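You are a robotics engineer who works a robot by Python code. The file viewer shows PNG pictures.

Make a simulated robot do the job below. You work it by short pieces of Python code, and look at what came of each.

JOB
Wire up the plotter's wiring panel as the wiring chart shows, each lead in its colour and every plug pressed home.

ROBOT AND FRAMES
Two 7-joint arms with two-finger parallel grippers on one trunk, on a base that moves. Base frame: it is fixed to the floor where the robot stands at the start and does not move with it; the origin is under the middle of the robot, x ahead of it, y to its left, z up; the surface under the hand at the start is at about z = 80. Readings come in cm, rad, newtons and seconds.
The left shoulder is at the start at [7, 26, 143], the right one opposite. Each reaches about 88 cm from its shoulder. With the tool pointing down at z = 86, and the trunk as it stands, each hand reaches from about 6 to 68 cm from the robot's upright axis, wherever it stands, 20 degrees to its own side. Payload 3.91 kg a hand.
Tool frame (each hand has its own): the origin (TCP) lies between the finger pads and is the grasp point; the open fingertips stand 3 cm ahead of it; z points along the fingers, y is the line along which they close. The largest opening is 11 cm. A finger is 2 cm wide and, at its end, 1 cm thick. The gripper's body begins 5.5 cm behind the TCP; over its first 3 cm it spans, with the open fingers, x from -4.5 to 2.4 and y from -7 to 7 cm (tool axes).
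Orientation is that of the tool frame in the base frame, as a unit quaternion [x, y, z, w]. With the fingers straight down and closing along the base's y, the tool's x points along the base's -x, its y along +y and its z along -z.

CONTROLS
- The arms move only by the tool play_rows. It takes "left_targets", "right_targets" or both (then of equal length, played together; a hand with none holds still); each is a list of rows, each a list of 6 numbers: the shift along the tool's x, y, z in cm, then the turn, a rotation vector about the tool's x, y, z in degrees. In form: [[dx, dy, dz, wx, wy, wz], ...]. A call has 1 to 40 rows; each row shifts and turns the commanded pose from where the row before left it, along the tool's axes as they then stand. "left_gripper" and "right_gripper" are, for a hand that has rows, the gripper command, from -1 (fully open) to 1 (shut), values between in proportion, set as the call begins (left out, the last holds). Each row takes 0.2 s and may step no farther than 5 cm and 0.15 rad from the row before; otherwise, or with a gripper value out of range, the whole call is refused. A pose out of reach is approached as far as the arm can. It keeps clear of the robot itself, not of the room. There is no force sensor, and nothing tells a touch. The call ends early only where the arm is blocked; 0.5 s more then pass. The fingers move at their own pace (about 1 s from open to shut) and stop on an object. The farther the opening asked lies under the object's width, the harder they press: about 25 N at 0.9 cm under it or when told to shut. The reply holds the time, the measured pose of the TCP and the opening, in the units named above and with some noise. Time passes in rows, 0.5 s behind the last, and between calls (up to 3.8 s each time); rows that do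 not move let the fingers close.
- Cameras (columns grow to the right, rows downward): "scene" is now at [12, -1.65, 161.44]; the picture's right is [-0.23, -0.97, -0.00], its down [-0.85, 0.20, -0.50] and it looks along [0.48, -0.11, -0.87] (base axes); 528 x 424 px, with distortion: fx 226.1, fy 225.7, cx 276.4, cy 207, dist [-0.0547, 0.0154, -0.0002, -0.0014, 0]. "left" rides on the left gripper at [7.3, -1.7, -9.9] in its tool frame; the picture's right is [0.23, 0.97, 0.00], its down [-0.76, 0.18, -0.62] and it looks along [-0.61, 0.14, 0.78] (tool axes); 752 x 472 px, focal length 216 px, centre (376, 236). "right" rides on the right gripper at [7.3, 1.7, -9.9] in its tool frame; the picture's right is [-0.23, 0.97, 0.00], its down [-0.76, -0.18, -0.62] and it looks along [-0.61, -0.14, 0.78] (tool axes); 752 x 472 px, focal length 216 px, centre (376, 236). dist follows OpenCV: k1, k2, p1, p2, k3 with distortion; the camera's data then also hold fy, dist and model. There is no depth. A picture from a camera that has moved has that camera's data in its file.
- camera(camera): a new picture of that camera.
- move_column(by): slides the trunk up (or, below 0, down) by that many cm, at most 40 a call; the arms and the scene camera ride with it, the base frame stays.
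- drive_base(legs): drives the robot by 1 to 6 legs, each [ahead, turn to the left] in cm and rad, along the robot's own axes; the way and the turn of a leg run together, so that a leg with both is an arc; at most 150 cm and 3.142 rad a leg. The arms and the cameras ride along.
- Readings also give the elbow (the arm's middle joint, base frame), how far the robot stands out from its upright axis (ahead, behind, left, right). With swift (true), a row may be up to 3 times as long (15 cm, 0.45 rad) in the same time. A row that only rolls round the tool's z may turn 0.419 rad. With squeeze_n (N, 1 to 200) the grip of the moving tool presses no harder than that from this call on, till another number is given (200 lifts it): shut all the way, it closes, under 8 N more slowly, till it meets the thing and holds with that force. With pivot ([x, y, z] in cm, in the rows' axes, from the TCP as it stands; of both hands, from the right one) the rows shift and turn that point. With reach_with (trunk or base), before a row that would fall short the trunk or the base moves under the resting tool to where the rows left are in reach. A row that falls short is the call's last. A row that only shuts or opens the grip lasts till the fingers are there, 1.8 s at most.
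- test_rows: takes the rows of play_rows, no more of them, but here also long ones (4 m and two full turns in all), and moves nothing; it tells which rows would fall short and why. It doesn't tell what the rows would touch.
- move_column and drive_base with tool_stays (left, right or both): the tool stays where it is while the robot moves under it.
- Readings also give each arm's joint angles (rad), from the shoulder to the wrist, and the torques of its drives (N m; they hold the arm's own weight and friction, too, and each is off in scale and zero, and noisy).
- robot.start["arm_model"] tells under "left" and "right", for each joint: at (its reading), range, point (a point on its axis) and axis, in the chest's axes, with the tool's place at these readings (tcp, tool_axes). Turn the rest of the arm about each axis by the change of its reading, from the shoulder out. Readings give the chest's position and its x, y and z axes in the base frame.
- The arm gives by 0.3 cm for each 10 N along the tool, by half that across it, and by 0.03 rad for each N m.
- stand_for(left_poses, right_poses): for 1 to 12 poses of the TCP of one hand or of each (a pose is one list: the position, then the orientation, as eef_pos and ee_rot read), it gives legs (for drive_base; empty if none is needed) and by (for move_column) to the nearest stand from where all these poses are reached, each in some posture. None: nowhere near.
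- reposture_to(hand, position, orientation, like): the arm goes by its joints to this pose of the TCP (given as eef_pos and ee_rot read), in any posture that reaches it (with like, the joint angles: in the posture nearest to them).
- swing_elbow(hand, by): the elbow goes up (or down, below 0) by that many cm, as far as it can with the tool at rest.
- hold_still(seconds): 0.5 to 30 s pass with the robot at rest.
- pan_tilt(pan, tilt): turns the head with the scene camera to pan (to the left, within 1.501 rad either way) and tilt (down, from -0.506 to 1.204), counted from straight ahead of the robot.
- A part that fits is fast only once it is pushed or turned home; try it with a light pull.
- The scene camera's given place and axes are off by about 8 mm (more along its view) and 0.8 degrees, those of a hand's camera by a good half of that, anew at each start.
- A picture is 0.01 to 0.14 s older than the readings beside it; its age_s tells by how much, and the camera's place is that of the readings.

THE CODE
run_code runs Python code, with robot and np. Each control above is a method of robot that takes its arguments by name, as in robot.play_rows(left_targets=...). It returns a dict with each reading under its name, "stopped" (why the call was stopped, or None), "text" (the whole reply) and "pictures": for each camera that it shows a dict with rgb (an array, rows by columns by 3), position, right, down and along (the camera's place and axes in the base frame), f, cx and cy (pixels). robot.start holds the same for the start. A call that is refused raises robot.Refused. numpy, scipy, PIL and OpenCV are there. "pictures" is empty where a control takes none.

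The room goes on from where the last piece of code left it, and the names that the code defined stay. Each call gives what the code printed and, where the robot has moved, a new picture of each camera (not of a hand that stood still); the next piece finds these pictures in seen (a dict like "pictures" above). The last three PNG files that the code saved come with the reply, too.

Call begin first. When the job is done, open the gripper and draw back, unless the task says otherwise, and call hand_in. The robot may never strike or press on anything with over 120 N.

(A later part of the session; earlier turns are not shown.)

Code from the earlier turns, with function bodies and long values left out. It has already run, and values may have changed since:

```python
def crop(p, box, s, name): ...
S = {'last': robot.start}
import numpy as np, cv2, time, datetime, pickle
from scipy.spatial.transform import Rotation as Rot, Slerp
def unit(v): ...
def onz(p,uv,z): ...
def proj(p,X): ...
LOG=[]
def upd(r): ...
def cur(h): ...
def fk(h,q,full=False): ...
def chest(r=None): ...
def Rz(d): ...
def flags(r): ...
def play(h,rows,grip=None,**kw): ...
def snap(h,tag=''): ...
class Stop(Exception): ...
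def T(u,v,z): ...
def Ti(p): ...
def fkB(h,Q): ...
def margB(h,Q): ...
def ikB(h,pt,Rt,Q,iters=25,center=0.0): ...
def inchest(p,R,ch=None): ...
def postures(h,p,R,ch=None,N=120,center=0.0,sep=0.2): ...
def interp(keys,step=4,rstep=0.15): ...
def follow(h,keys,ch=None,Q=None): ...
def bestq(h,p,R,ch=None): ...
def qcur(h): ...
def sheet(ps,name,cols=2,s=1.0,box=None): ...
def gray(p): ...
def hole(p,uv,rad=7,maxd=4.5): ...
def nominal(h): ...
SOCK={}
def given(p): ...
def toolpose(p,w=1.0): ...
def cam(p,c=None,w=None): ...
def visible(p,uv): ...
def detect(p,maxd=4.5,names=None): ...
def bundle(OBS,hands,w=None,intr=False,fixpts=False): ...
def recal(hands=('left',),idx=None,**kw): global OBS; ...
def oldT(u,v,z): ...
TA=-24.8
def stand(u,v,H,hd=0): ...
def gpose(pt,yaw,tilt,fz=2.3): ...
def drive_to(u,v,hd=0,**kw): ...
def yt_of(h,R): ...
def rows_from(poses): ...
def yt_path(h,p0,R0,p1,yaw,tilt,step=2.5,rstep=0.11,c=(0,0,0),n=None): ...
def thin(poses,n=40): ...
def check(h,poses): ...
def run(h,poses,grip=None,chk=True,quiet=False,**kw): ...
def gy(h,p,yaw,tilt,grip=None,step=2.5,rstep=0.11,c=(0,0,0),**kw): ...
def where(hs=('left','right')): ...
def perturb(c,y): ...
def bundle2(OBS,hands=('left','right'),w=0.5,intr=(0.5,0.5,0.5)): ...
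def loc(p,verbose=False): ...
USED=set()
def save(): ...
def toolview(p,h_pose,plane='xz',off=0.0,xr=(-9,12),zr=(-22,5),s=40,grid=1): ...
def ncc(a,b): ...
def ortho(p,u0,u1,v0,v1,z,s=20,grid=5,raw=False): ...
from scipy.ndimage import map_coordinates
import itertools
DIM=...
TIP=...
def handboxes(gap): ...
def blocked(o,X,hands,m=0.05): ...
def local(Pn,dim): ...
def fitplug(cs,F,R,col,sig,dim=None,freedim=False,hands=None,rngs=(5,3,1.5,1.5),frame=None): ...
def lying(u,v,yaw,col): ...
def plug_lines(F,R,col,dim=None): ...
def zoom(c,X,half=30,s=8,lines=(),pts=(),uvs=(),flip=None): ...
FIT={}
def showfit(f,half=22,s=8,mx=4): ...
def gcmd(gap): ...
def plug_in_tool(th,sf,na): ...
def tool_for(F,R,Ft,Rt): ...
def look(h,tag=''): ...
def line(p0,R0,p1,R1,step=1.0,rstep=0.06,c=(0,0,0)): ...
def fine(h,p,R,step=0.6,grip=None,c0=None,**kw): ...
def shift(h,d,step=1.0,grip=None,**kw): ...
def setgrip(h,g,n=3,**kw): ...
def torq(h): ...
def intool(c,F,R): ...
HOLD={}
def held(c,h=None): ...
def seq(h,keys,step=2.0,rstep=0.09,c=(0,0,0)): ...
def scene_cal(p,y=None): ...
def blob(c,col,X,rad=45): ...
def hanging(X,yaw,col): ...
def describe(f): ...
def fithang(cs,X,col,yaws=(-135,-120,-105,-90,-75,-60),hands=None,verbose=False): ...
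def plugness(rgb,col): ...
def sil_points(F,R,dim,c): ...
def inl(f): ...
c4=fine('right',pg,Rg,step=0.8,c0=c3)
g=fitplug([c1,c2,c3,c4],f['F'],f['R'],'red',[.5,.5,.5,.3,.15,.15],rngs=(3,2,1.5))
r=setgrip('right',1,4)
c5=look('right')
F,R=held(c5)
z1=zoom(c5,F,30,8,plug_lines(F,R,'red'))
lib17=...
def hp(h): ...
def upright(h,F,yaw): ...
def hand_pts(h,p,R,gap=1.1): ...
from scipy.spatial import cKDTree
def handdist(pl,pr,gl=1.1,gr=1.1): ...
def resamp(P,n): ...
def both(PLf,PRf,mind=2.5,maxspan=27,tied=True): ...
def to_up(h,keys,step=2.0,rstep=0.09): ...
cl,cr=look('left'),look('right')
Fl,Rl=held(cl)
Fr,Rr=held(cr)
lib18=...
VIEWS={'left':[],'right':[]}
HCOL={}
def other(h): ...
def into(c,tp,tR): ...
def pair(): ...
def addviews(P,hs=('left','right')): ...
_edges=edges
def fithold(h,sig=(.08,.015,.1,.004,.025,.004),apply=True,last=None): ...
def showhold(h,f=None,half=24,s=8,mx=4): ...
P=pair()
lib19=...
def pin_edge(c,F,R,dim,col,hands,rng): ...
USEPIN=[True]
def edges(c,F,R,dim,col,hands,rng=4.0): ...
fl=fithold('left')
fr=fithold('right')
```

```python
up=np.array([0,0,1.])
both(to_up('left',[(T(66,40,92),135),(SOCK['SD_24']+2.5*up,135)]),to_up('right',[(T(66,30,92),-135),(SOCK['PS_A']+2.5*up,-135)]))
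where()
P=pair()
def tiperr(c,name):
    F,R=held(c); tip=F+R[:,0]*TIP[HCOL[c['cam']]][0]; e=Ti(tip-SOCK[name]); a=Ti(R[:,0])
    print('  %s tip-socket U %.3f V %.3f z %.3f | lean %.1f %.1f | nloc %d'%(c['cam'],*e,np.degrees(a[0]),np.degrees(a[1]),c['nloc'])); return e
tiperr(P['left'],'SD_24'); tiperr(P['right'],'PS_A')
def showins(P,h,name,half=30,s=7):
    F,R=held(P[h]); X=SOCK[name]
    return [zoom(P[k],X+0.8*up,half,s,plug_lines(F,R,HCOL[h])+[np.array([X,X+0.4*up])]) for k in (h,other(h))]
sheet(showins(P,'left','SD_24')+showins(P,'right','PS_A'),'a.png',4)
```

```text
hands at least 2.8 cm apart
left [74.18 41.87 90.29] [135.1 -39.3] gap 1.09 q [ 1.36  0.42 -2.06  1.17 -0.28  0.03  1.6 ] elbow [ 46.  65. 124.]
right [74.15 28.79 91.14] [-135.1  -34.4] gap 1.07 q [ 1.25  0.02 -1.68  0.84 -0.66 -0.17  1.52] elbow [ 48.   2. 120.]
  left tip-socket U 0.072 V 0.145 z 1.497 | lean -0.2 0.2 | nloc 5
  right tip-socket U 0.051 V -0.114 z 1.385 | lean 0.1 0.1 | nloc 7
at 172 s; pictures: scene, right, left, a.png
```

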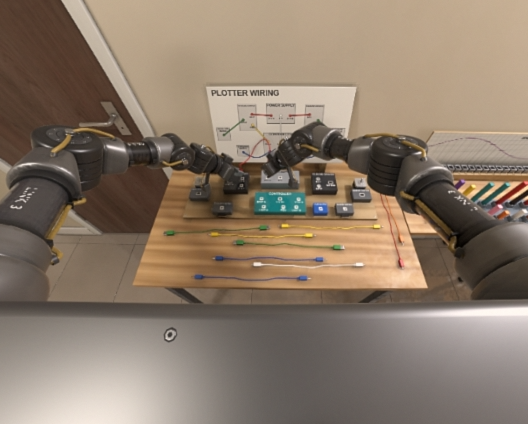

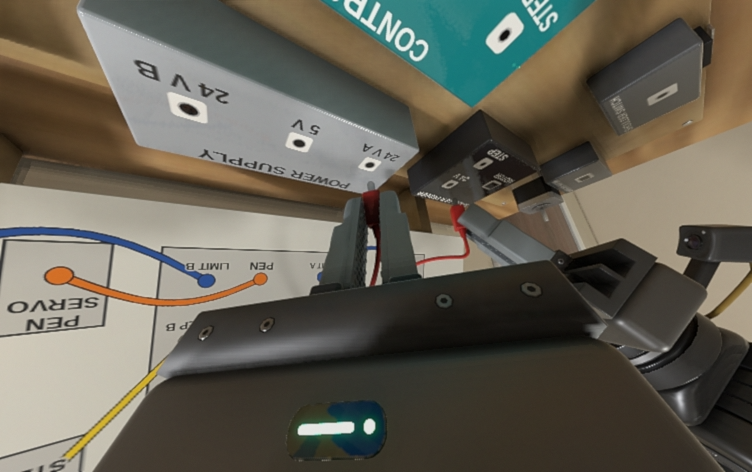

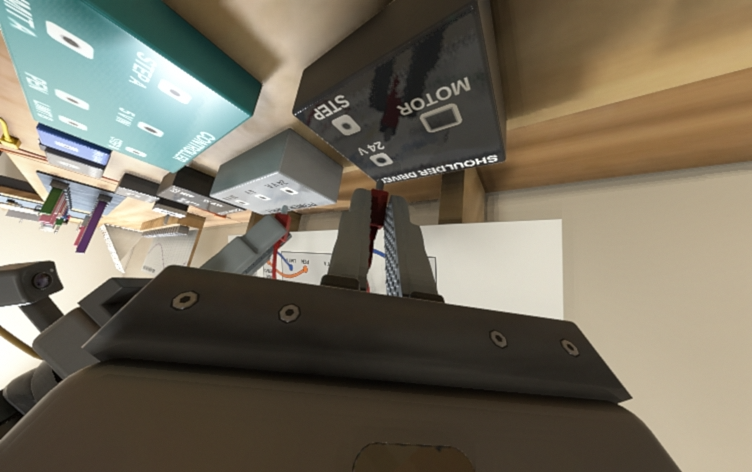

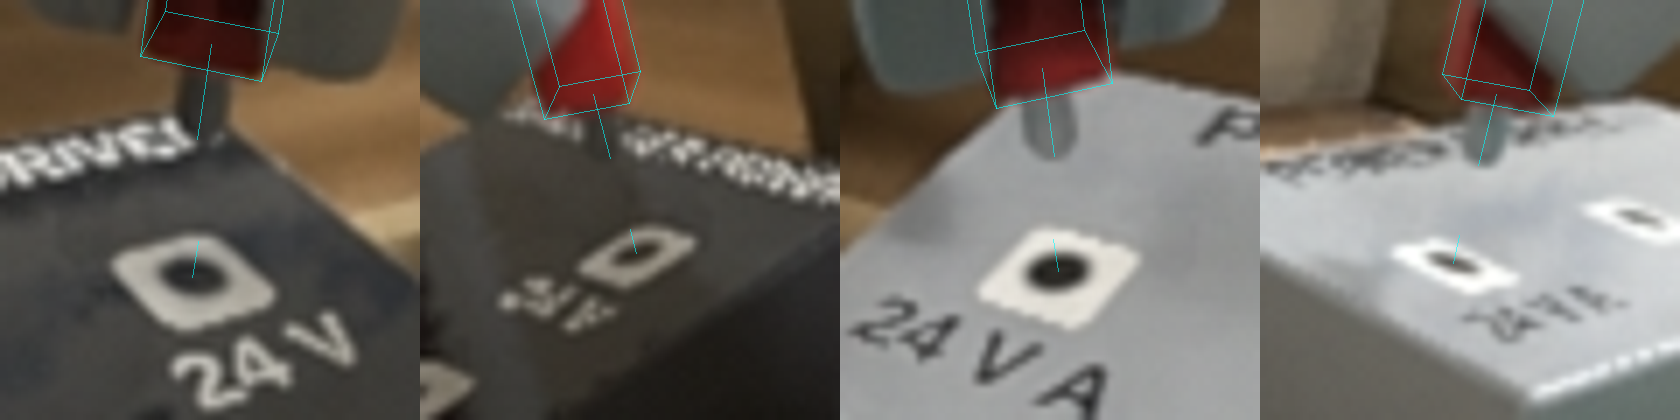

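```python
lib20 = r'''
def force(h,t0):
    q=qcur(h); p,R,pts,axs=fk(h,q,True); cp,cR=chest(); F=p+R@HOLD[h][0]
    J=np.cross(axs,F-pts)/100; w=1/np.array([.7,.7,.5,.5,.12,.12,.1])
    return Ti(-cR@np.linalg.lstsq(J*w[:,None],(torq(h)-t0)*w,rcond=None)[0])
def nudge(h,d,dR=None,n=1,hold=1):
    """small relative move of the held plug's front face; d in table axes"""
    p,R=cur(h); R1=R if dR is None else dR@R; Ft=HOLD[h][0]; p1=p+R@Ft+T(*d)-R1@Ft
    return play(h,rows_from(resamp([(p,R),(p1,R1)],n))+[[0]*6]*hold)
def centre(h,name,hz,yaw=None,tol=0.025,tries=5,c=None):
    c=c or look(h)
    for i in range(tries):
        F,R=held(c); e=tiperr(c,name); rv=np.cross(R[:,0],[0,0,-1.])
        if yaw is not None:
            n=Ti(-R[:,2]); rv=rv+np.array([0,0,1.])*np.radians((yaw-np.degrees(np.arctan2(n[1],n[0]))+180)%360-180)
        if np.hypot(e[0],e[1])<tol and abs(e[2]-hz)<0.12 and np.linalg.norm(rv)<0.01: break
        dR=Rot.from_rotvec(rv).as_matrix(); tl=TIP[HCOL[h]][0]
        d=Ti(SOCK[name]+(hz+tl)*up-F); nudge(h,d,dR,n=max(1,int(np.ceil(np.linalg.norm(d)/0.6)),int(np.ceil(np.linalg.norm(rv)/0.05)))); c=look(h)
    else: tiperr(c,name)
    return c
'''
open('lib20.py','w').write(lib20); exec(lib20)
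c=centre('right','PS_A',0.3)
t0=torq('right'); tot=0
for dz in (0.3,0.3,0.3):
    nudge('right',(0,0,-dz)); tot+=dz; c=look('right'); print(tot,force('right',t0).round(1),end=''); tiperr(c,'PS_A')
P=pair(); sheet(showins(P,'right','PS_A'),'a.png',4)
```

```text
right tip-socket U 0.052 V -0.114 z 1.384 | lean 0.0 0.1 | nloc 7
  right tip-socket U -0.037 V 0.006 z 0.423 | lean 0.1 0.1 | nloc 6
  right tip-socket U -0.031 V -0.014 z 0.271 | lean -0.4 0.0 | nloc 5
  right tip-socket U 0.031 V 0.017 z 0.304 | lean 0.1 0.0 | nloc 6
  right tip-socket U 0.023 V 0.023 z 0.296 | lean 0.1 0.0 | nloc 6
  right tip-socket U -0.057 V 0.045 z 0.273 | lean 0.1 0.0 | nloc 5
0.3 [ 2.1  1.8 -2.6]  right tip-socket U -0.020 V 0.060 z 0.056 | lean 0.0 -0.4 | nloc 5
0.6 [3.7 2.3 0.9]  right tip-socket U -0.012 V -0.008 z -0.167 | lean 0.3 -0.3 | nloc 4
0.8999999999999999 [2.5 0.4 3. ]  right tip-socket U -0.008 V -0.005 z -0.294 | lean 0.3 -0.3 | nloc 4
at 177 s; pictures: scene, right, a.png
```

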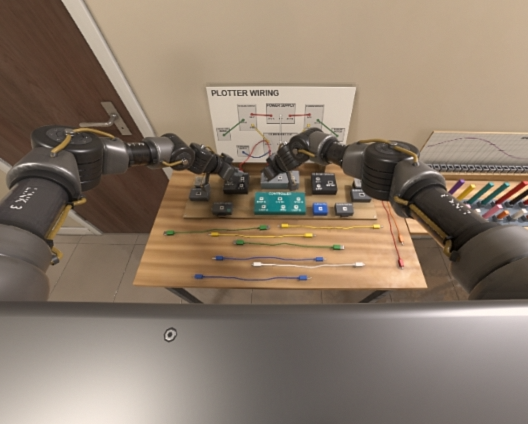

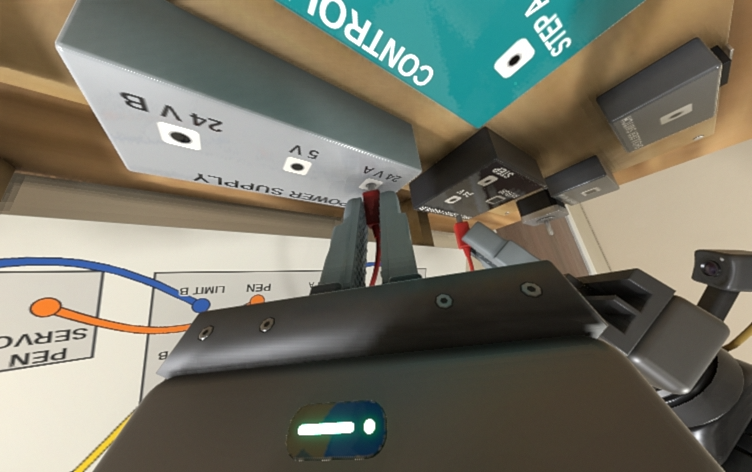

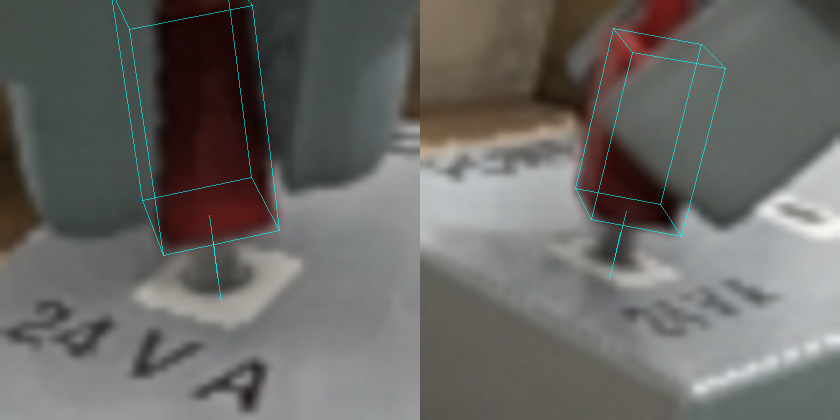

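```python
for dz in (0.3,0.3,0.3):
    nudge('right',(0,0,-dz)); tot+=dz; c=look('right'); print(round(tot,2),force('right',t0).round(1),end=''); e=tiperr(c,'PS_A')
    if e[2]<-0.95: break
P=pair(); sheet(showins(P,'right','PS_A'),'a.png',4)
```

```text
1.2 [5.5 3.5 3.3]  right tip-socket U -0.006 V -0.006 z -0.468 | lean 0.2 0.0 | nloc 4
1.5 [6.  2.5 6.1]  right tip-socket U -0.009 V -0.004 z -0.568 | lean 0.4 0.1 | nloc 4
1.8 [2.9 1.  6.3]  right tip-socket U -0.017 V -0.007 z -0.954 | lean 0.3 -0.1 | nloc 3
at 179 s; pictures: scene, right, a.png
```

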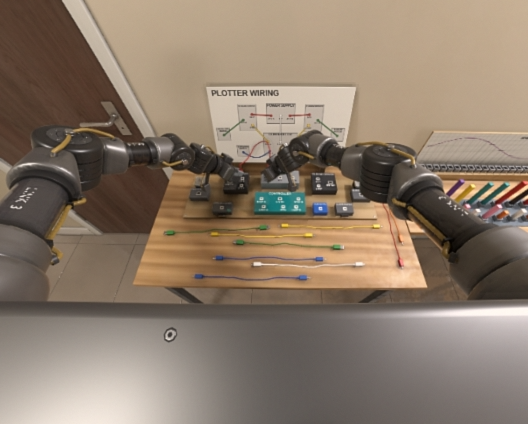

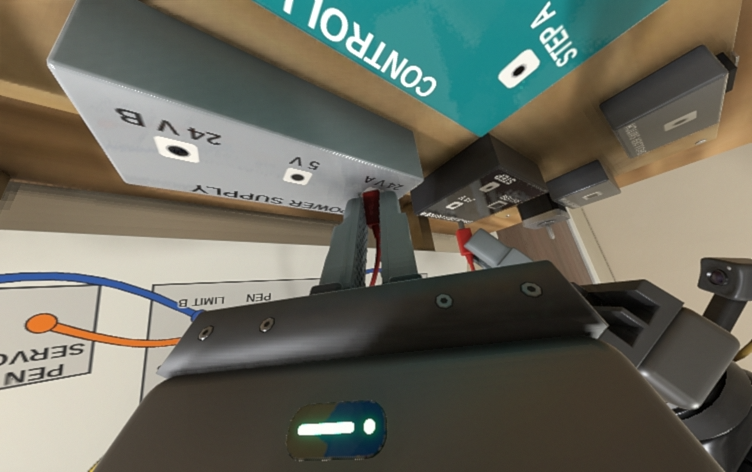

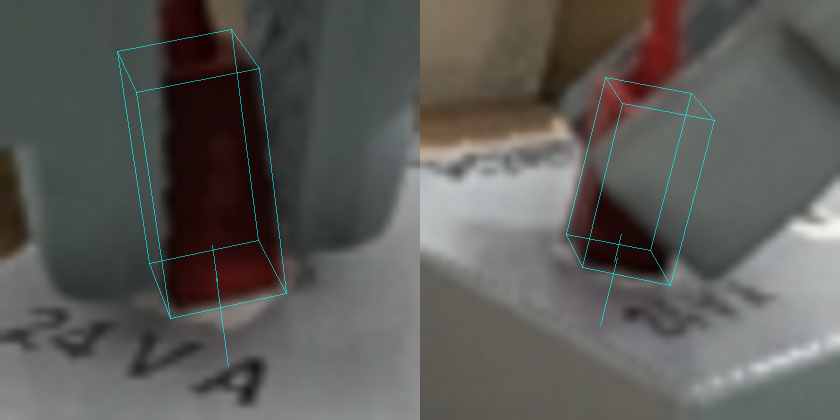

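```python
for dz in (0.4,0.5):
    nudge('right',(0,0,-dz),n=2,hold=2); tot+=dz; c=look('right'); print(round(tot,2),force('right',t0).round(1),end=''); e=tiperr(c,'PS_A')
upd(robot.hold_still(seconds=1)); c=look('right'); print(force('right',t0).round(1),end=''); e=tiperr(c,'PS_A')
P=pair(); sheet(showins(P,'right','PS_A',24,10),'a.png',4)
```

```text
2.2 [ 3.2  1.1 11.1]  right tip-socket U -0.011 V -0.007 z -0.970 | lean 0.5 0.2 | nloc 3
2.7 [ 2.8  0.8 18.6]  right tip-socket U -0.003 V -0.003 z -0.994 | lean 0.8 0.4 | nloc 3
[ 4.2  2.2 15.3]  right tip-socket U -0.003 V -0.002 z -1.004 | lean 0.7 0.4 | nloc 3
at 181 s; pictures: scene, a.png
```

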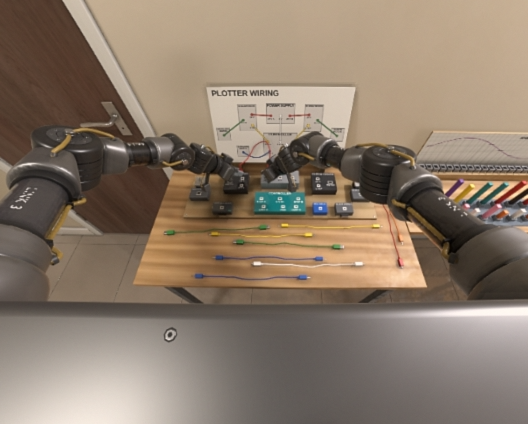

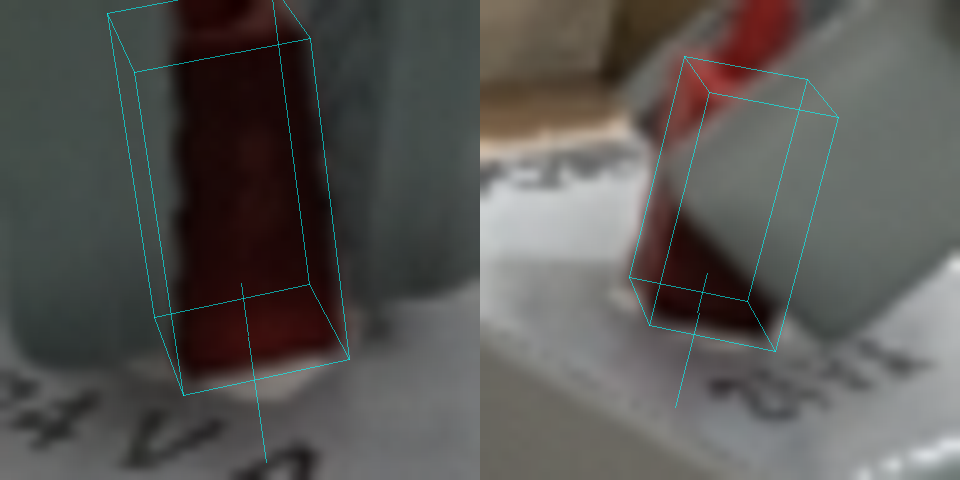

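```python
for dz in (0,0.3,0.3,0.3):
    nudge('right',(0,0,dz),n=1,hold=1); c=look('right'); fz=force('right',t0); print(dz,fz.round(1),end=''); e=tiperr(c,'PS_A')
    if fz[2]<3: break
setgrip('right',gcmd(2.4),3); USED.add('PS_A')
P=pair(); a=showins(P,'right','PS_A',24,10)
F,R=held(P['right']); Fs=SOCK['PS_A'].copy(); Rs=R.copy()
back=-R[:,2]; p,Rr=cur('right'); run('right',line(p,Rr,p+back*3.5+up*1.0,Rr,1.0))
P=pair()
f=fitplug([P['left'],P['right']],Fs+0.08*up,Rs,'red',[.3,.03,.03,.1,.02,.02],hands=[(c['tp'],c['tR'],c['gap']) for c in P.values()],rngs=(3,2,1.5)); describe(f); print(Ti(f['F']-SOCK['PS_A']))
sheet(a+showfit(f,24,10),'a.png',4)
```

```text
0 [ 2.7  0.9 18. ]  right tip-socket U -0.004 V -0.001 z -1.007 | lean 0.7 0.5 | nloc 3
0.3 [ 3.   1.3 13. ]  right tip-socket U -0.005 V -0.001 z -1.009 | lean 0.6 0.3 | nloc 3
0.3 [2.2 0.6 9.7]  right tip-socket U -0.010 V -0.003 z -1.007 | lean 0.4 0.2 | nloc 3
0.3 [3.7 1.9 4.8]  right tip-socket U -0.012 V -0.003 z -1.003 | lean 0.3 0.1 | nloc 3
  F [75.27 30.04 85.46] lean U -0.9 V -0.0 face yaw -139.2 n [26, 21] res 0.10 sd [0.02 0.01 0.02] [0.9 0.7 0.8]
[ 0.005 -0.     0.063]
at 186 s; pictures: scene, right, a.png
```

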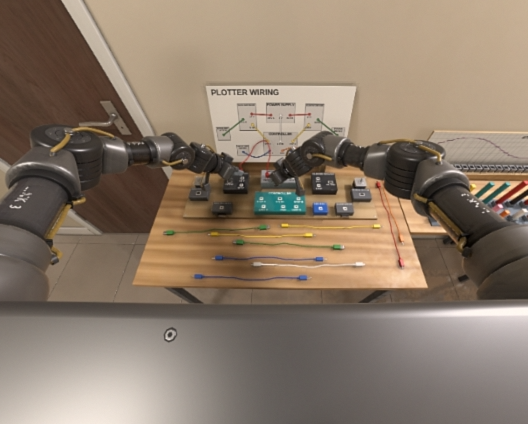

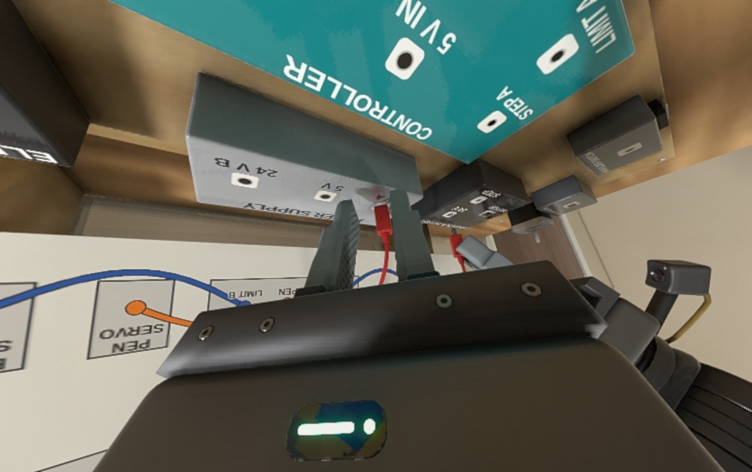

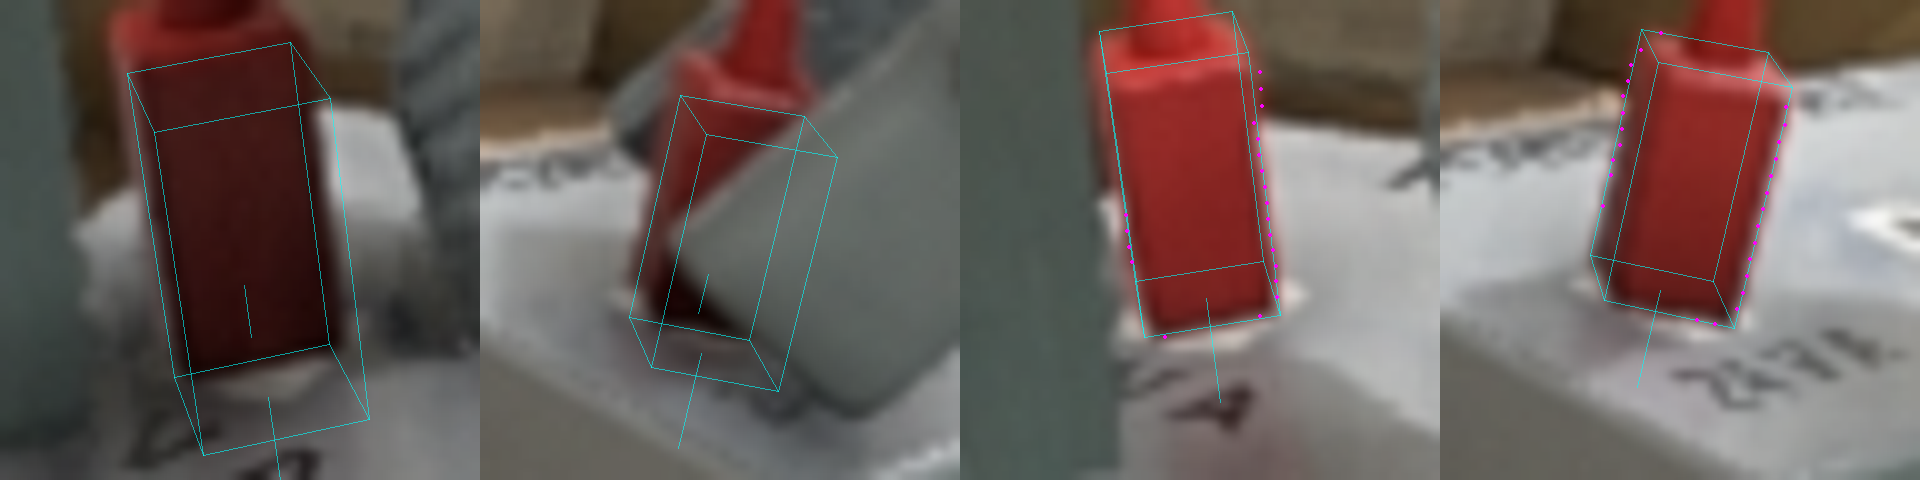

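```python
lib21 = r'''
ST={}
def insert(h,name,yaw=None,over=1.3,tol=0.04):
    tl=TIP[HCOL[h]][0]; c=centre(h,name,0.3,yaw,tol=tol,tries=4); F,R=held(c); e=Ti(F+R[:,0]*tl-SOCK[name])
    t0=torq(h); z=e[2]; d=0.55+z; nudge(h,(-e[0]*.7,-e[1]*.7,-d),n=3); z-=d
    c=look(h); print('  cmd %.2f'%z,force(h,t0).round(1),end=''); e=tiperr(c,name); ST[h]=dict(z=z,t0=t0,name=name,e=e)
    if e[2]>-0.13 or np.hypot(e[0],e[1])>0.12: print('  NOT ENTERED'); return False
    for zt in (-tl-0.5,-tl-over):
        nudge(h,(0,0,zt-z),n=3,hold=2); z=zt; c=look(h); print('  cmd %.2f'%z,force(h,t0).round(1),end=''); e=tiperr(c,name); ST[h].update(z=z,e=e)
    return e[2]<-tl+0.2
def press(h,dz):
    s=ST[h]; nudge(h,(0,0,-dz),n=2,hold=2); s['z']-=dz; c=look(h); print('  cmd %.2f'%s['z'],force(h,s['t0']).round(1),end=''); s['e']=tiperr(c,s['name'])
def release(h,gap=2.3,back=3.5,rise=1.0):
    s=ST[h]; name=s['name']; nudge(h,(0,0,s['e'][2]-s['z']+0.03),n=3); print('  unloaded',force(h,s['t0']).round(1))
    c=look(h); F,R=held(c); SEAT[name]=dict(R=R.copy(),col=HCOL[h]); USED.add(name)
    setgrip(h,gcmd(gap+DIM[HCOL[h]][1]-1.14),3); p,Rr=cur(h)
    run(h,line(p,Rr,p+0.3*up,Rr,0.4)+line(p+0.3*up,Rr,p-R[:,2]*back+up*rise,Rr,1.0)[1:])
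    VIEWS[h]=[]
def seatfit(name,P=None,cs=None):
    P=P or pair(); s=SEAT[name]; cs=cs or list(P.values())
    f=fitplug(cs,SOCK[name]+0.06*up,s['R'],s['col'],[.3,.02,.02,.1,.02,.02],hands=[(c['tp'],c['tR'],c['gap']) for c in P.values()],rngs=(3,2,1.5))
    if f is None: print('  no seat fit'); return []
    print('  %s face above socket %.3f +- %.3f'%(name,f['F'][2]-SOCK[name][2],f['sd'][0]),f['n']); s['gap']=f['F'][2]-SOCK[name][2]
    return showfit(f,24,8)
SEAT={}
'''
open('lib21.py','w').write(lib21); exec(lib21)
SEAT['PS_A']=dict(R=f['R'],col='red',gap=0.063); VIEWS['right']=[]
ok=insert('left','SD_24'); print(ok)
P=pair(); sheet(showins(P,'left','SD_24',24,8),'a.png',4)
```

```text
left tip-socket U 0.088 V 0.049 z 1.580 | lean -0.2 0.1 | nloc 4
  left tip-socket U -0.021 V 0.036 z 0.179 | lean -0.2 0.2 | nloc 4
  left tip-socket U 0.008 V 0.053 z 0.368 | lean -0.2 0.2 | nloc 5
  left tip-socket U -0.021 V -0.120 z 0.338 | lean 0.3 -0.3 | nloc 5
  left tip-socket U -0.047 V -0.026 z 0.310 | lean -0.2 0.2 | nloc 4
  cmd -0.55 [-2.9  1.8  5.8]  left tip-socket U 0.027 V -0.014 z -0.282 | lean 0.1 0.0 | nloc 3
  cmd -1.50 [-3.4  3.5 10.2]  left tip-socket U 0.024 V -0.011 z -0.949 | lean 0.3 -0.1 | nloc 2
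  cmd -2.30 [-6.7  5.  21.8]  left tip-socket U 0.037 V -0.022 z -0.954 | lean 0.8 -0.5 | nloc 2
True
at 192 s; pictures: scene, left, a.png
```

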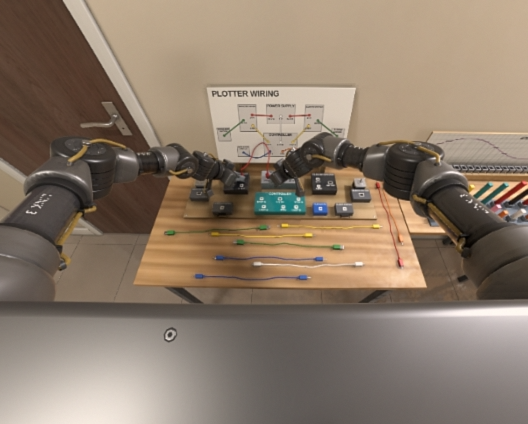

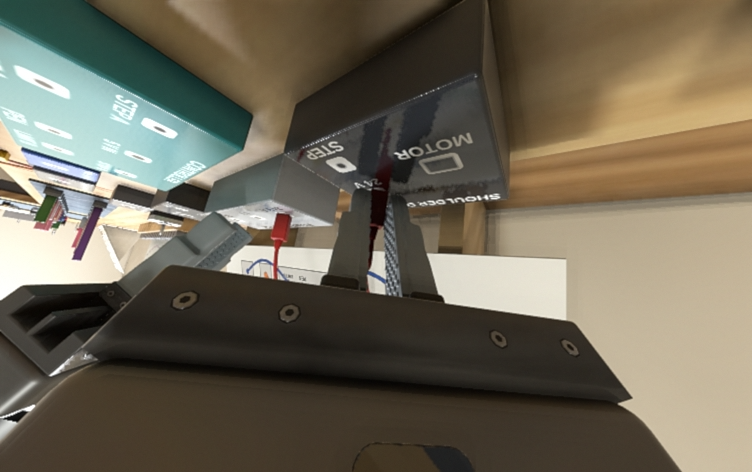

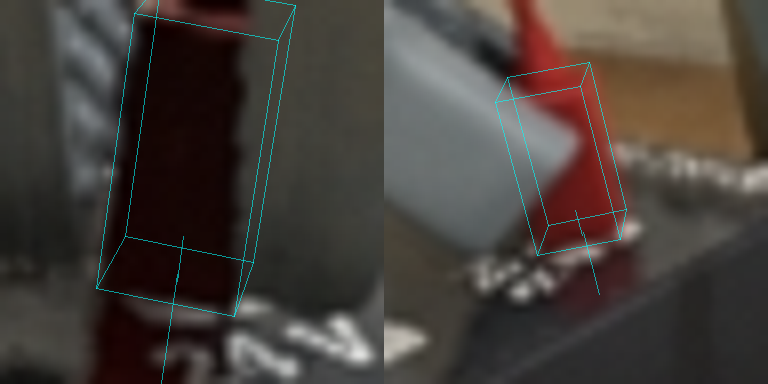

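```python
release('left'); z=seatfit('SD_24')
shift('left',(-6,5,6),1.5); shift('right',(-6,-5,6),1.5)
upd(robot.hold_still(seconds=1))
crop(snap('scene'),(170,110,390,250),5,'a.png'); where()
```

```text
unloaded [-0.5  2.  -0.2]
  SD_24 face above socket 0.086 +- 0.033 [29, 23]
  (off by 0.39 cm 0.11 deg) [-0.058  0.064 -0.38 ]
left [65.61 49.19 94.87] [135.2 -39.5] gap 2.28 q [ 1.49  0.74 -2.13  1.64 -0.27 -0.13  1.58] elbow [ 40.  75. 129.]
right [65.63 21.48 95.13] [-135.   -33.6] gap 2.35 q [ 1.28  0.36 -1.65  1.53 -0.78 -0.43  1.74] elbow [ 47. -11. 122.]
at 200 s; pictures: scene, right, left, a.png
```

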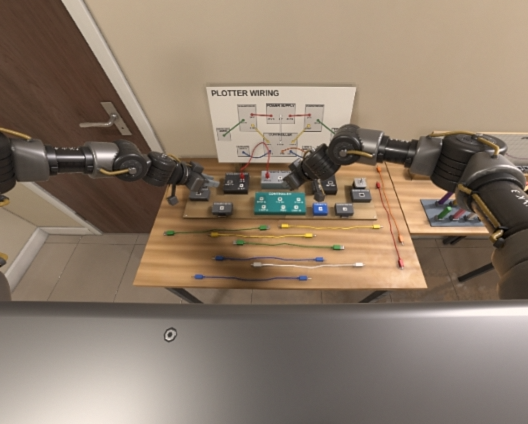

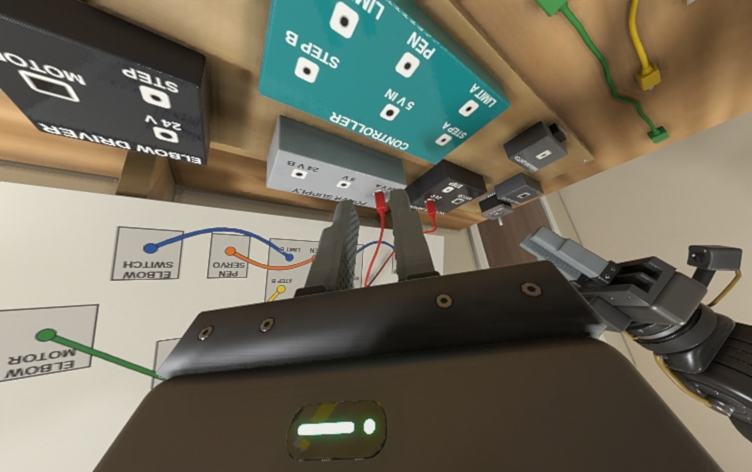

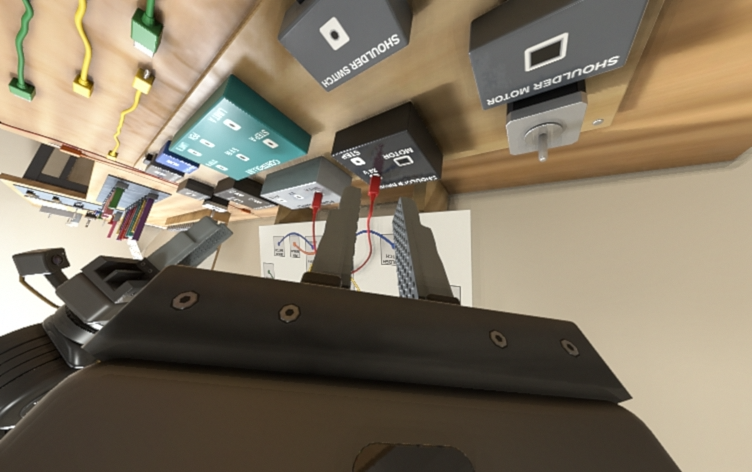

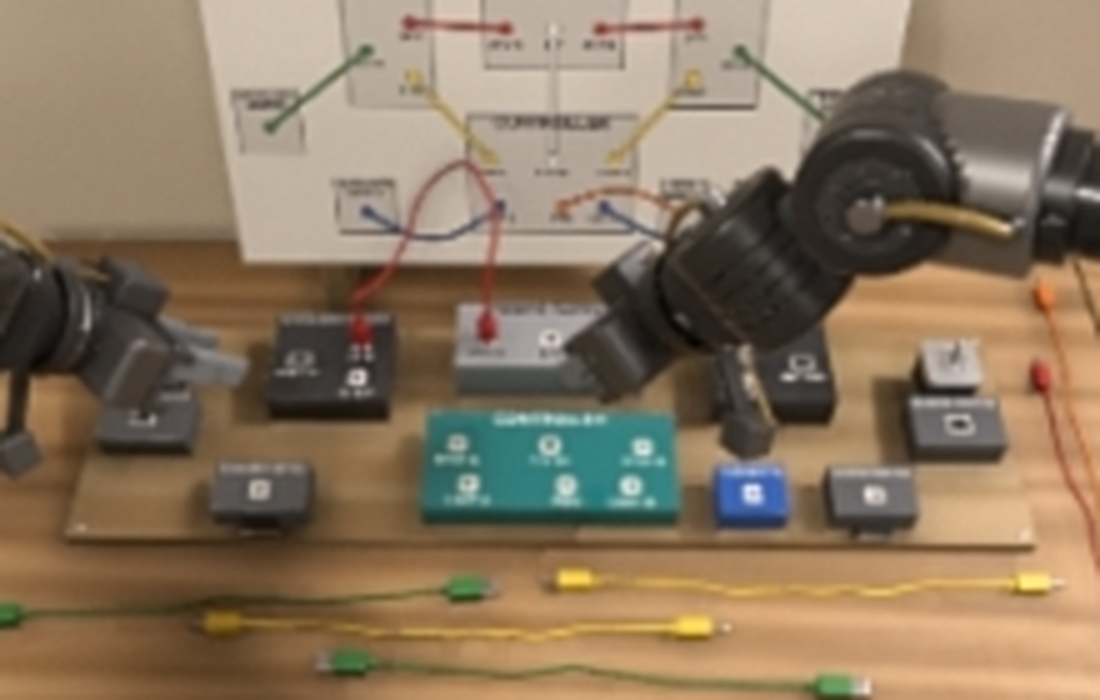

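```python
TIP['red']=TIP['white']=(0.95,0.55,0.55)
lib22 = r'''
def lyingfit(cs,F,R,col,hands=None):
    f=fitplug(cs,F,R,col,[.4,.4,.01,.005,.005,.1],rngs=(5,3,2,1.5),hands=hands); a=Ti(f['R'][:,0])
    print('  lying F',Ti(f['F']).round(2),'yaw %.1f'%np.degrees(np.arctan2(a[1],a[0])),f['n'],'res %.2f'%f['rms']); return f
def pickpose(F,R,col,th,clear=0.17):
    t=np.radians(th); sA=1.05*np.sin(t)+3.05*np.cos(t); nB=1.05*np.cos(t)+3.05*np.sin(t)
    Ft,Rt=plug_in_tool(th,sA+0.27,nB+clear-DIM[col][2]/2); a=Ti(R[:,0]); u,v,_=Ti(F)
    return tool_for(*lying(u,v,np.degrees(np.arctan2(a[1],a[0])),col),Ft,Rt)+(Ft,Rt)
def above(h,F,R,col,th,via=(),hz=4.5,gap=2.1):
    pg,Rg,Ft,Rt=pickpose(F,R,col,th); y,t=yt_of(h,Rg)
    run(h,seq(h,list(via)+[(pg+(hz+4)*up,y,t),(pg+hz*up,y,t)],2.5,0.11),grip=gcmd(gap+DIM[col][1]-1.14))
    c=look(h); f=lyingfit([c],F,R,col); f['th']=th; return c,f
def grab(h,c,f):
    col,th=f['col'],f['th']; pg,Rg,Ft,Rt=pickpose(f['F'],f['R'],col,th)
    c=fine(h,pg+0.9*up,Rg,step=1.0,c0=c); f=lyingfit([c],f['F'],f['R'],col); pg,Rg,Ft,Rt=pickpose(f['F'],f['R'],col,th)
    c=fine(h,pg,Rg,step=0.4,c0=c); g=lyingfit([c],f['F'],f['R'],col); F1,R1=intool(c,g['F'],g['R'])
    r=setgrip(h,1,4); gap=r[h+'_finger_gap']; print('  gap',gap)
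    HOLD[h]=plug_in_tool(th,F1@Rt[:,0],F1@Rt[:,2]); HCOL[h]=col; VIEWS[h]=[]
    if abs(gap-DIM[col][1]+0.05)>0.15: raise Stop('odd gap')
    shift(h,(0,0,3)); c=look(h); F,R=held(c); return zoom(c,F,30,7,plug_lines(F,R,col))
'''
open('lib22.py','w').write(lib22); exec(lib22)
gy('left',T(52,48,98),100,-35)
F,R=lying(76.8,-14.76,0,'red')
c,f=above('right',F,R,'red',42,via=[(T(56,8,100),-90,-15),(T(62,-10,98),-20,30)],hz=6)
where()
sheet([ortho(LOG[-1],62,88,-22,-2,80.6,s=35,grid=2)]+showfit(f),'a.png')
```

```text
Traceback (most recent call last):
  File "code56", line 27, in <module>
    c,f=above('right',F,R,'red',42,via=[(T(56,8,100),-90,-15),(T(62,-10,98),-20,30)],hz=6)
        ~~~~~^^^^^^^^^^^^^^^^^^^^^^^^^^^^^^^^^^^^^^^^^^^^^^^^^^^^^^^^^^^^^^^^^^^^^^^^^^^^^
TypeError: 'NoneType' object is not subscriptable
at 208 s; pictures: scene, right, left
```

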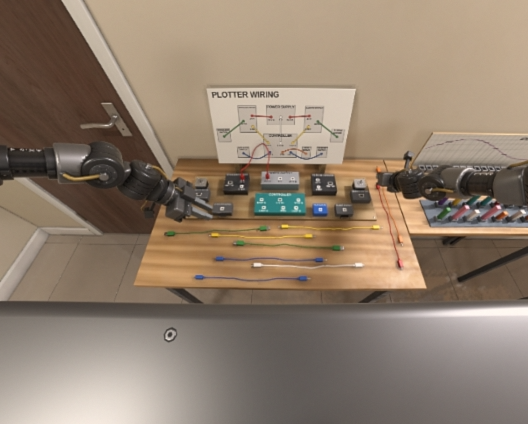

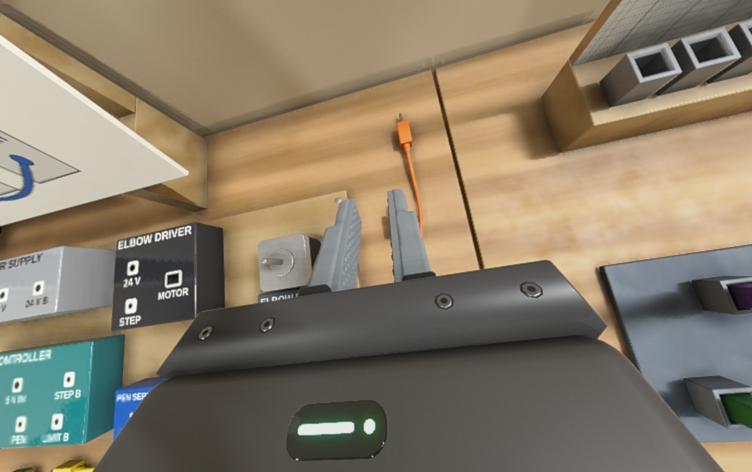

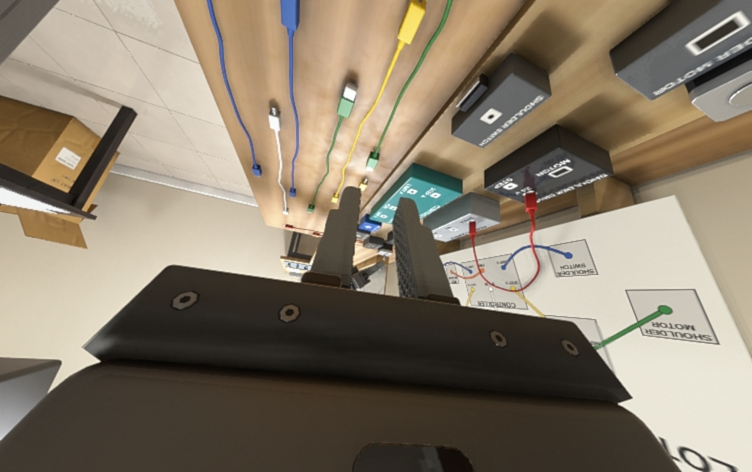

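```python
lib23 = r'''
def detect(p,maxd=4.5,names=None):
    c=cam(p); out={}
    for n,X in SOCK.items():
        if (names and n not in names) or n in USED: continue
        d=(X-c['position'])@c['along']
        if d<4 or d>40 or unit(c['position']-X)[2]<0.27: continue
        uv=proj(c,X)
        if not (8<uv[0]<744 and 8<uv[1]<464) or blocked(c['position'],X[None],[(c['tp'],c['tR'],p['gap'])],0.2)[0]: continue
        r=hole(p,uv,rad=max(6,int(c['f']*1.0/d*(1.3 if n in('SM','EM','SD_M','ED_M') else 1))+2),maxd=maxd)
        if r is not None: out[n]=r
    return out
def above(h,F,R,col,th,via=(),hz=4.5,gap=6):
    pg,Rg,Ft,Rt=pickpose(F,R,col,th); y,t=yt_of(h,Rg)
    run(h,seq(h,list(via)+[(pg+(hz+4)*up,y,t),(pg+hz*up,y,t)],2.5,0.11),grip=gcmd(gap))
    c=look(h); f=lyingfit([c],F,R,col); f['th']=th; return c,f
def grab(h,c,f,gap=2.1):
    col,th=f['col'],f['th']; pg,Rg,Ft,Rt=pickpose(f['F'],f['R'],col,th)
    setgrip(h,gcmd(gap+DIM[col][1]-1.14),3)
    c=fine(h,pg+0.9*up,Rg,step=1.0,c0=c); f=lyingfit([c],f['F'],f['R'],col); pg,Rg,Ft,Rt=pickpose(f['F'],f['R'],col,th)
    c=fine(h,pg,Rg,step=0.4,c0=c); g=lyingfit([c],f['F'],f['R'],col); F1,R1=intool(c,g['F'],g['R'])
    r=setgrip(h,1,4); gap=r[h+'_finger_gap']; print('  gap',gap)
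    HOLD[h]=plug_in_tool(th,F1@Rt[:,0],F1@Rt[:,2]); HCOL[h]=col; VIEWS[h]=[]
    if abs(gap-DIM[col][1]+0.05)>0.15: raise Stop('odd gap')
    shift(h,(0,0,3)); c=look(h); F,R=held(c); return zoom(c,F,30,7,plug_lines(F,R,col))
'''
open('lib23.py','w').write(lib23); exec(lib23)
setgrip('right',gcmd(7),3)
c=look('right'); print(c['nloc']); f=lyingfit([c],F,R,'red'); f['th']=42
where()
sheet([ortho(LOG[-1],66,88,-22,-2,80.6,s=30,grid=2)]+showfit(f),'a.png')
```

```text
8
Traceback (most recent call last):
  File "code57", line 30, in <module>
    c=look('right'); print(c['nloc']); f=lyingfit([c],F,R,'red'); f['th']=42
                                         ~~~~~~~~^^^^^^^^^^^^^^^
TypeError: 'NoneType' object is not subscriptable
at 210 s; pictures: scene, right
```

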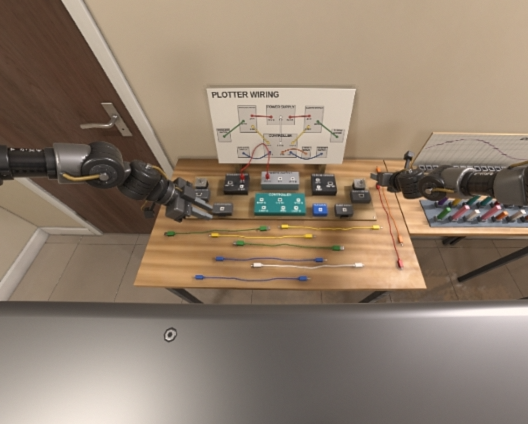

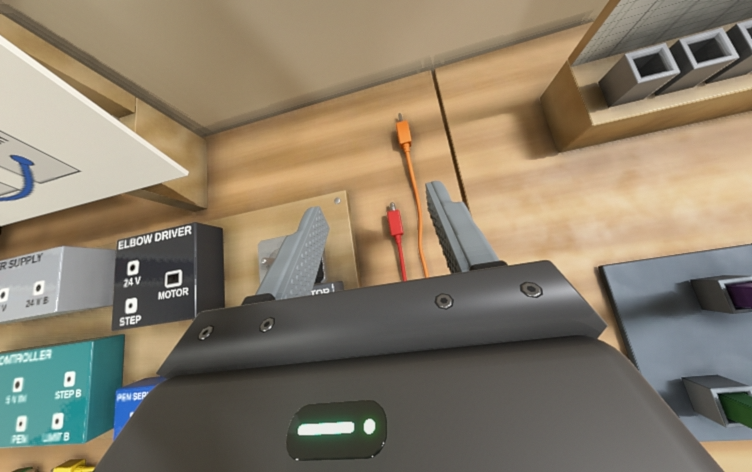

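```python
lib24 = r'''
def lyingfit(cs,F,R,col,hands=None,init=False):
    if init:
        X=F-R[:,0]*DIM[col][0]/2; b=blob(cs[0],col,X,rad=30)
        if b is not None: F=onz(cs[0],b,80.62)+R[:,0]*DIM[col][0]/2; F[2]=80+DIM[col][2]/2
    f=fitplug(cs,F,R,col,[.4,.4,.01,.005,.005,.1],rngs=(5,3,2,1.5),hands=hands); a=Ti(f['R'][:,0])
    print('  lying F',Ti(f['F']).round(2),'yaw %.1f'%np.degrees(np.arctan2(a[1],a[0])),f['n'],'res %.2f'%f['rms']); return f
def above(h,F,R,col,th,via=(),hz=4.5,gap=6):
    pg,Rg,Ft,Rt=pickpose(F,R,col,th); y,t=yt_of(h,Rg)
    run(h,seq(h,list(via)+[(pg+(hz+4)*up,y,t),(pg+hz*up,y,t)],2.5,0.11),grip=gcmd(gap))
    c=look(h); f=lyingfit([c],F,R,col,init=True); f['th']=th; return c,f
'''
open('lib24.py','w').write(lib24); exec(lib24)
f=lyingfit([c],F,R,'red',init=True); f['th']=42
fo=lyingfit([c],*lying(85.9,-16.8,0,'orange'),'orange',init=True); FIT['OF']=fo
where()
sheet([ortho(LOG[-1],66,88,-22,-2,80.4,s=30,grid=2)]+showfit(f)+showfit(fo),'a.png',3)
```

```text
lying F [ 76.87 -15.81  80.57] yaw 0.3 [27] res 0.16
  lying F [ 85.8  -18.3   80.57] yaw -1.5 [16] res 0.15
left [52.1  47.9  97.83] [ 99.8 -34.9] gap 2.28 q [ 1.6   0.87 -2.17  1.94 -0.46  0.07  1.14] elbow [ 37.  79. 132.]
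right [ 73.39 -14.85  89.15] [-0.2 48.2] gap 6.97 q [ 1.3   0.77 -2.16  1.32 -0.03 -0.45 -1.13] elbow [ 40. -25. 124.]
at 210 s; pictures: a.png
```

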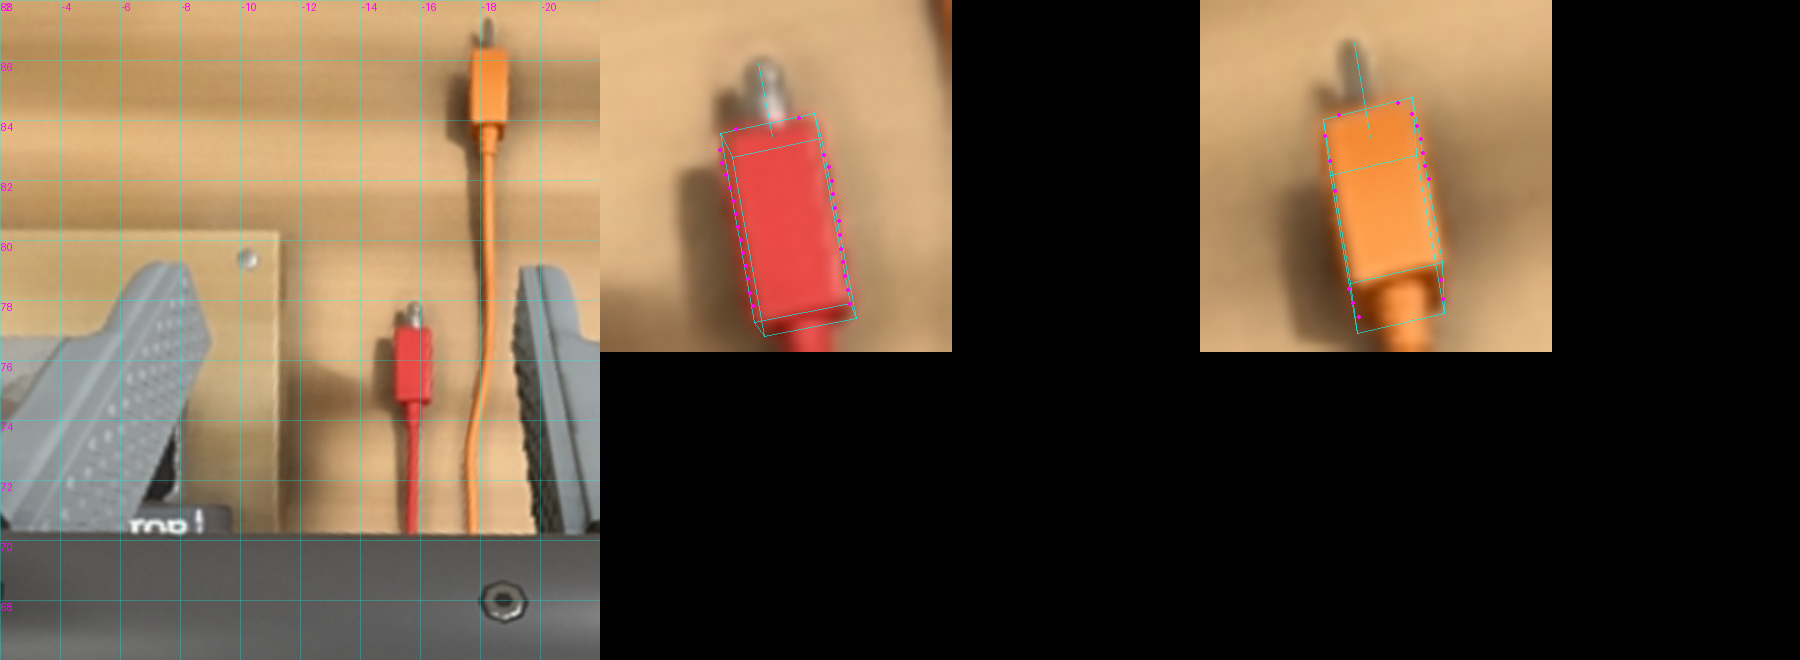

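```python
z=grab('right',c,f,gap=1.8)
P1=seq('right',[(T(70,-15,97),0,45),(T(61,-14,109),0,32),(T(56,-12,120),0,15)])
P2=P1+yt_path('right',*P1[-1],T(50,12,119),-110,-42,2.0,0.08)[1:]
print(check('right',P2))
run('right',P2); upd(robot.hold_still(seconds=2)); where()
sheet([z],'b.png'); crop(snap('scene'),(170,90,470,300),3.5,'a.png')
```

```text
fine right err [-0.015  0.016 -0.173] 0.11 deg nloc 3
  lying F [ 76.88 -15.84  80.57] yaw 0.9 [21] res 0.15
 fine right err [0.1   0.048 0.091] 0.36 deg nloc 1
  lying F [ 76.94 -15.77  80.57] yaw -2.4 [35] res 0.57
  in tool: th 42.1 side 3.6 roll -0.4 | sf 3.19 na 2.52 y -0.01
  gap 1.09
(True, 'every row is in reach')
left [52.11 47.92 97.83] [ 99.8 -34.9] gap 2.28 q [ 1.6   0.87 -2.17  1.94 -0.46  0.07  1.14] elbow [ 37.  79. 132.]
right [ 50.01  12.23 119.04] [-109.9  -41.9] gap 1.09 q [ 1.85  0.87 -1.73  2.33 -0.78 -0.03  1.87] elbow [ 38. -27. 140.]
at 230 s; pictures: scene, right, b.png, a.png
```

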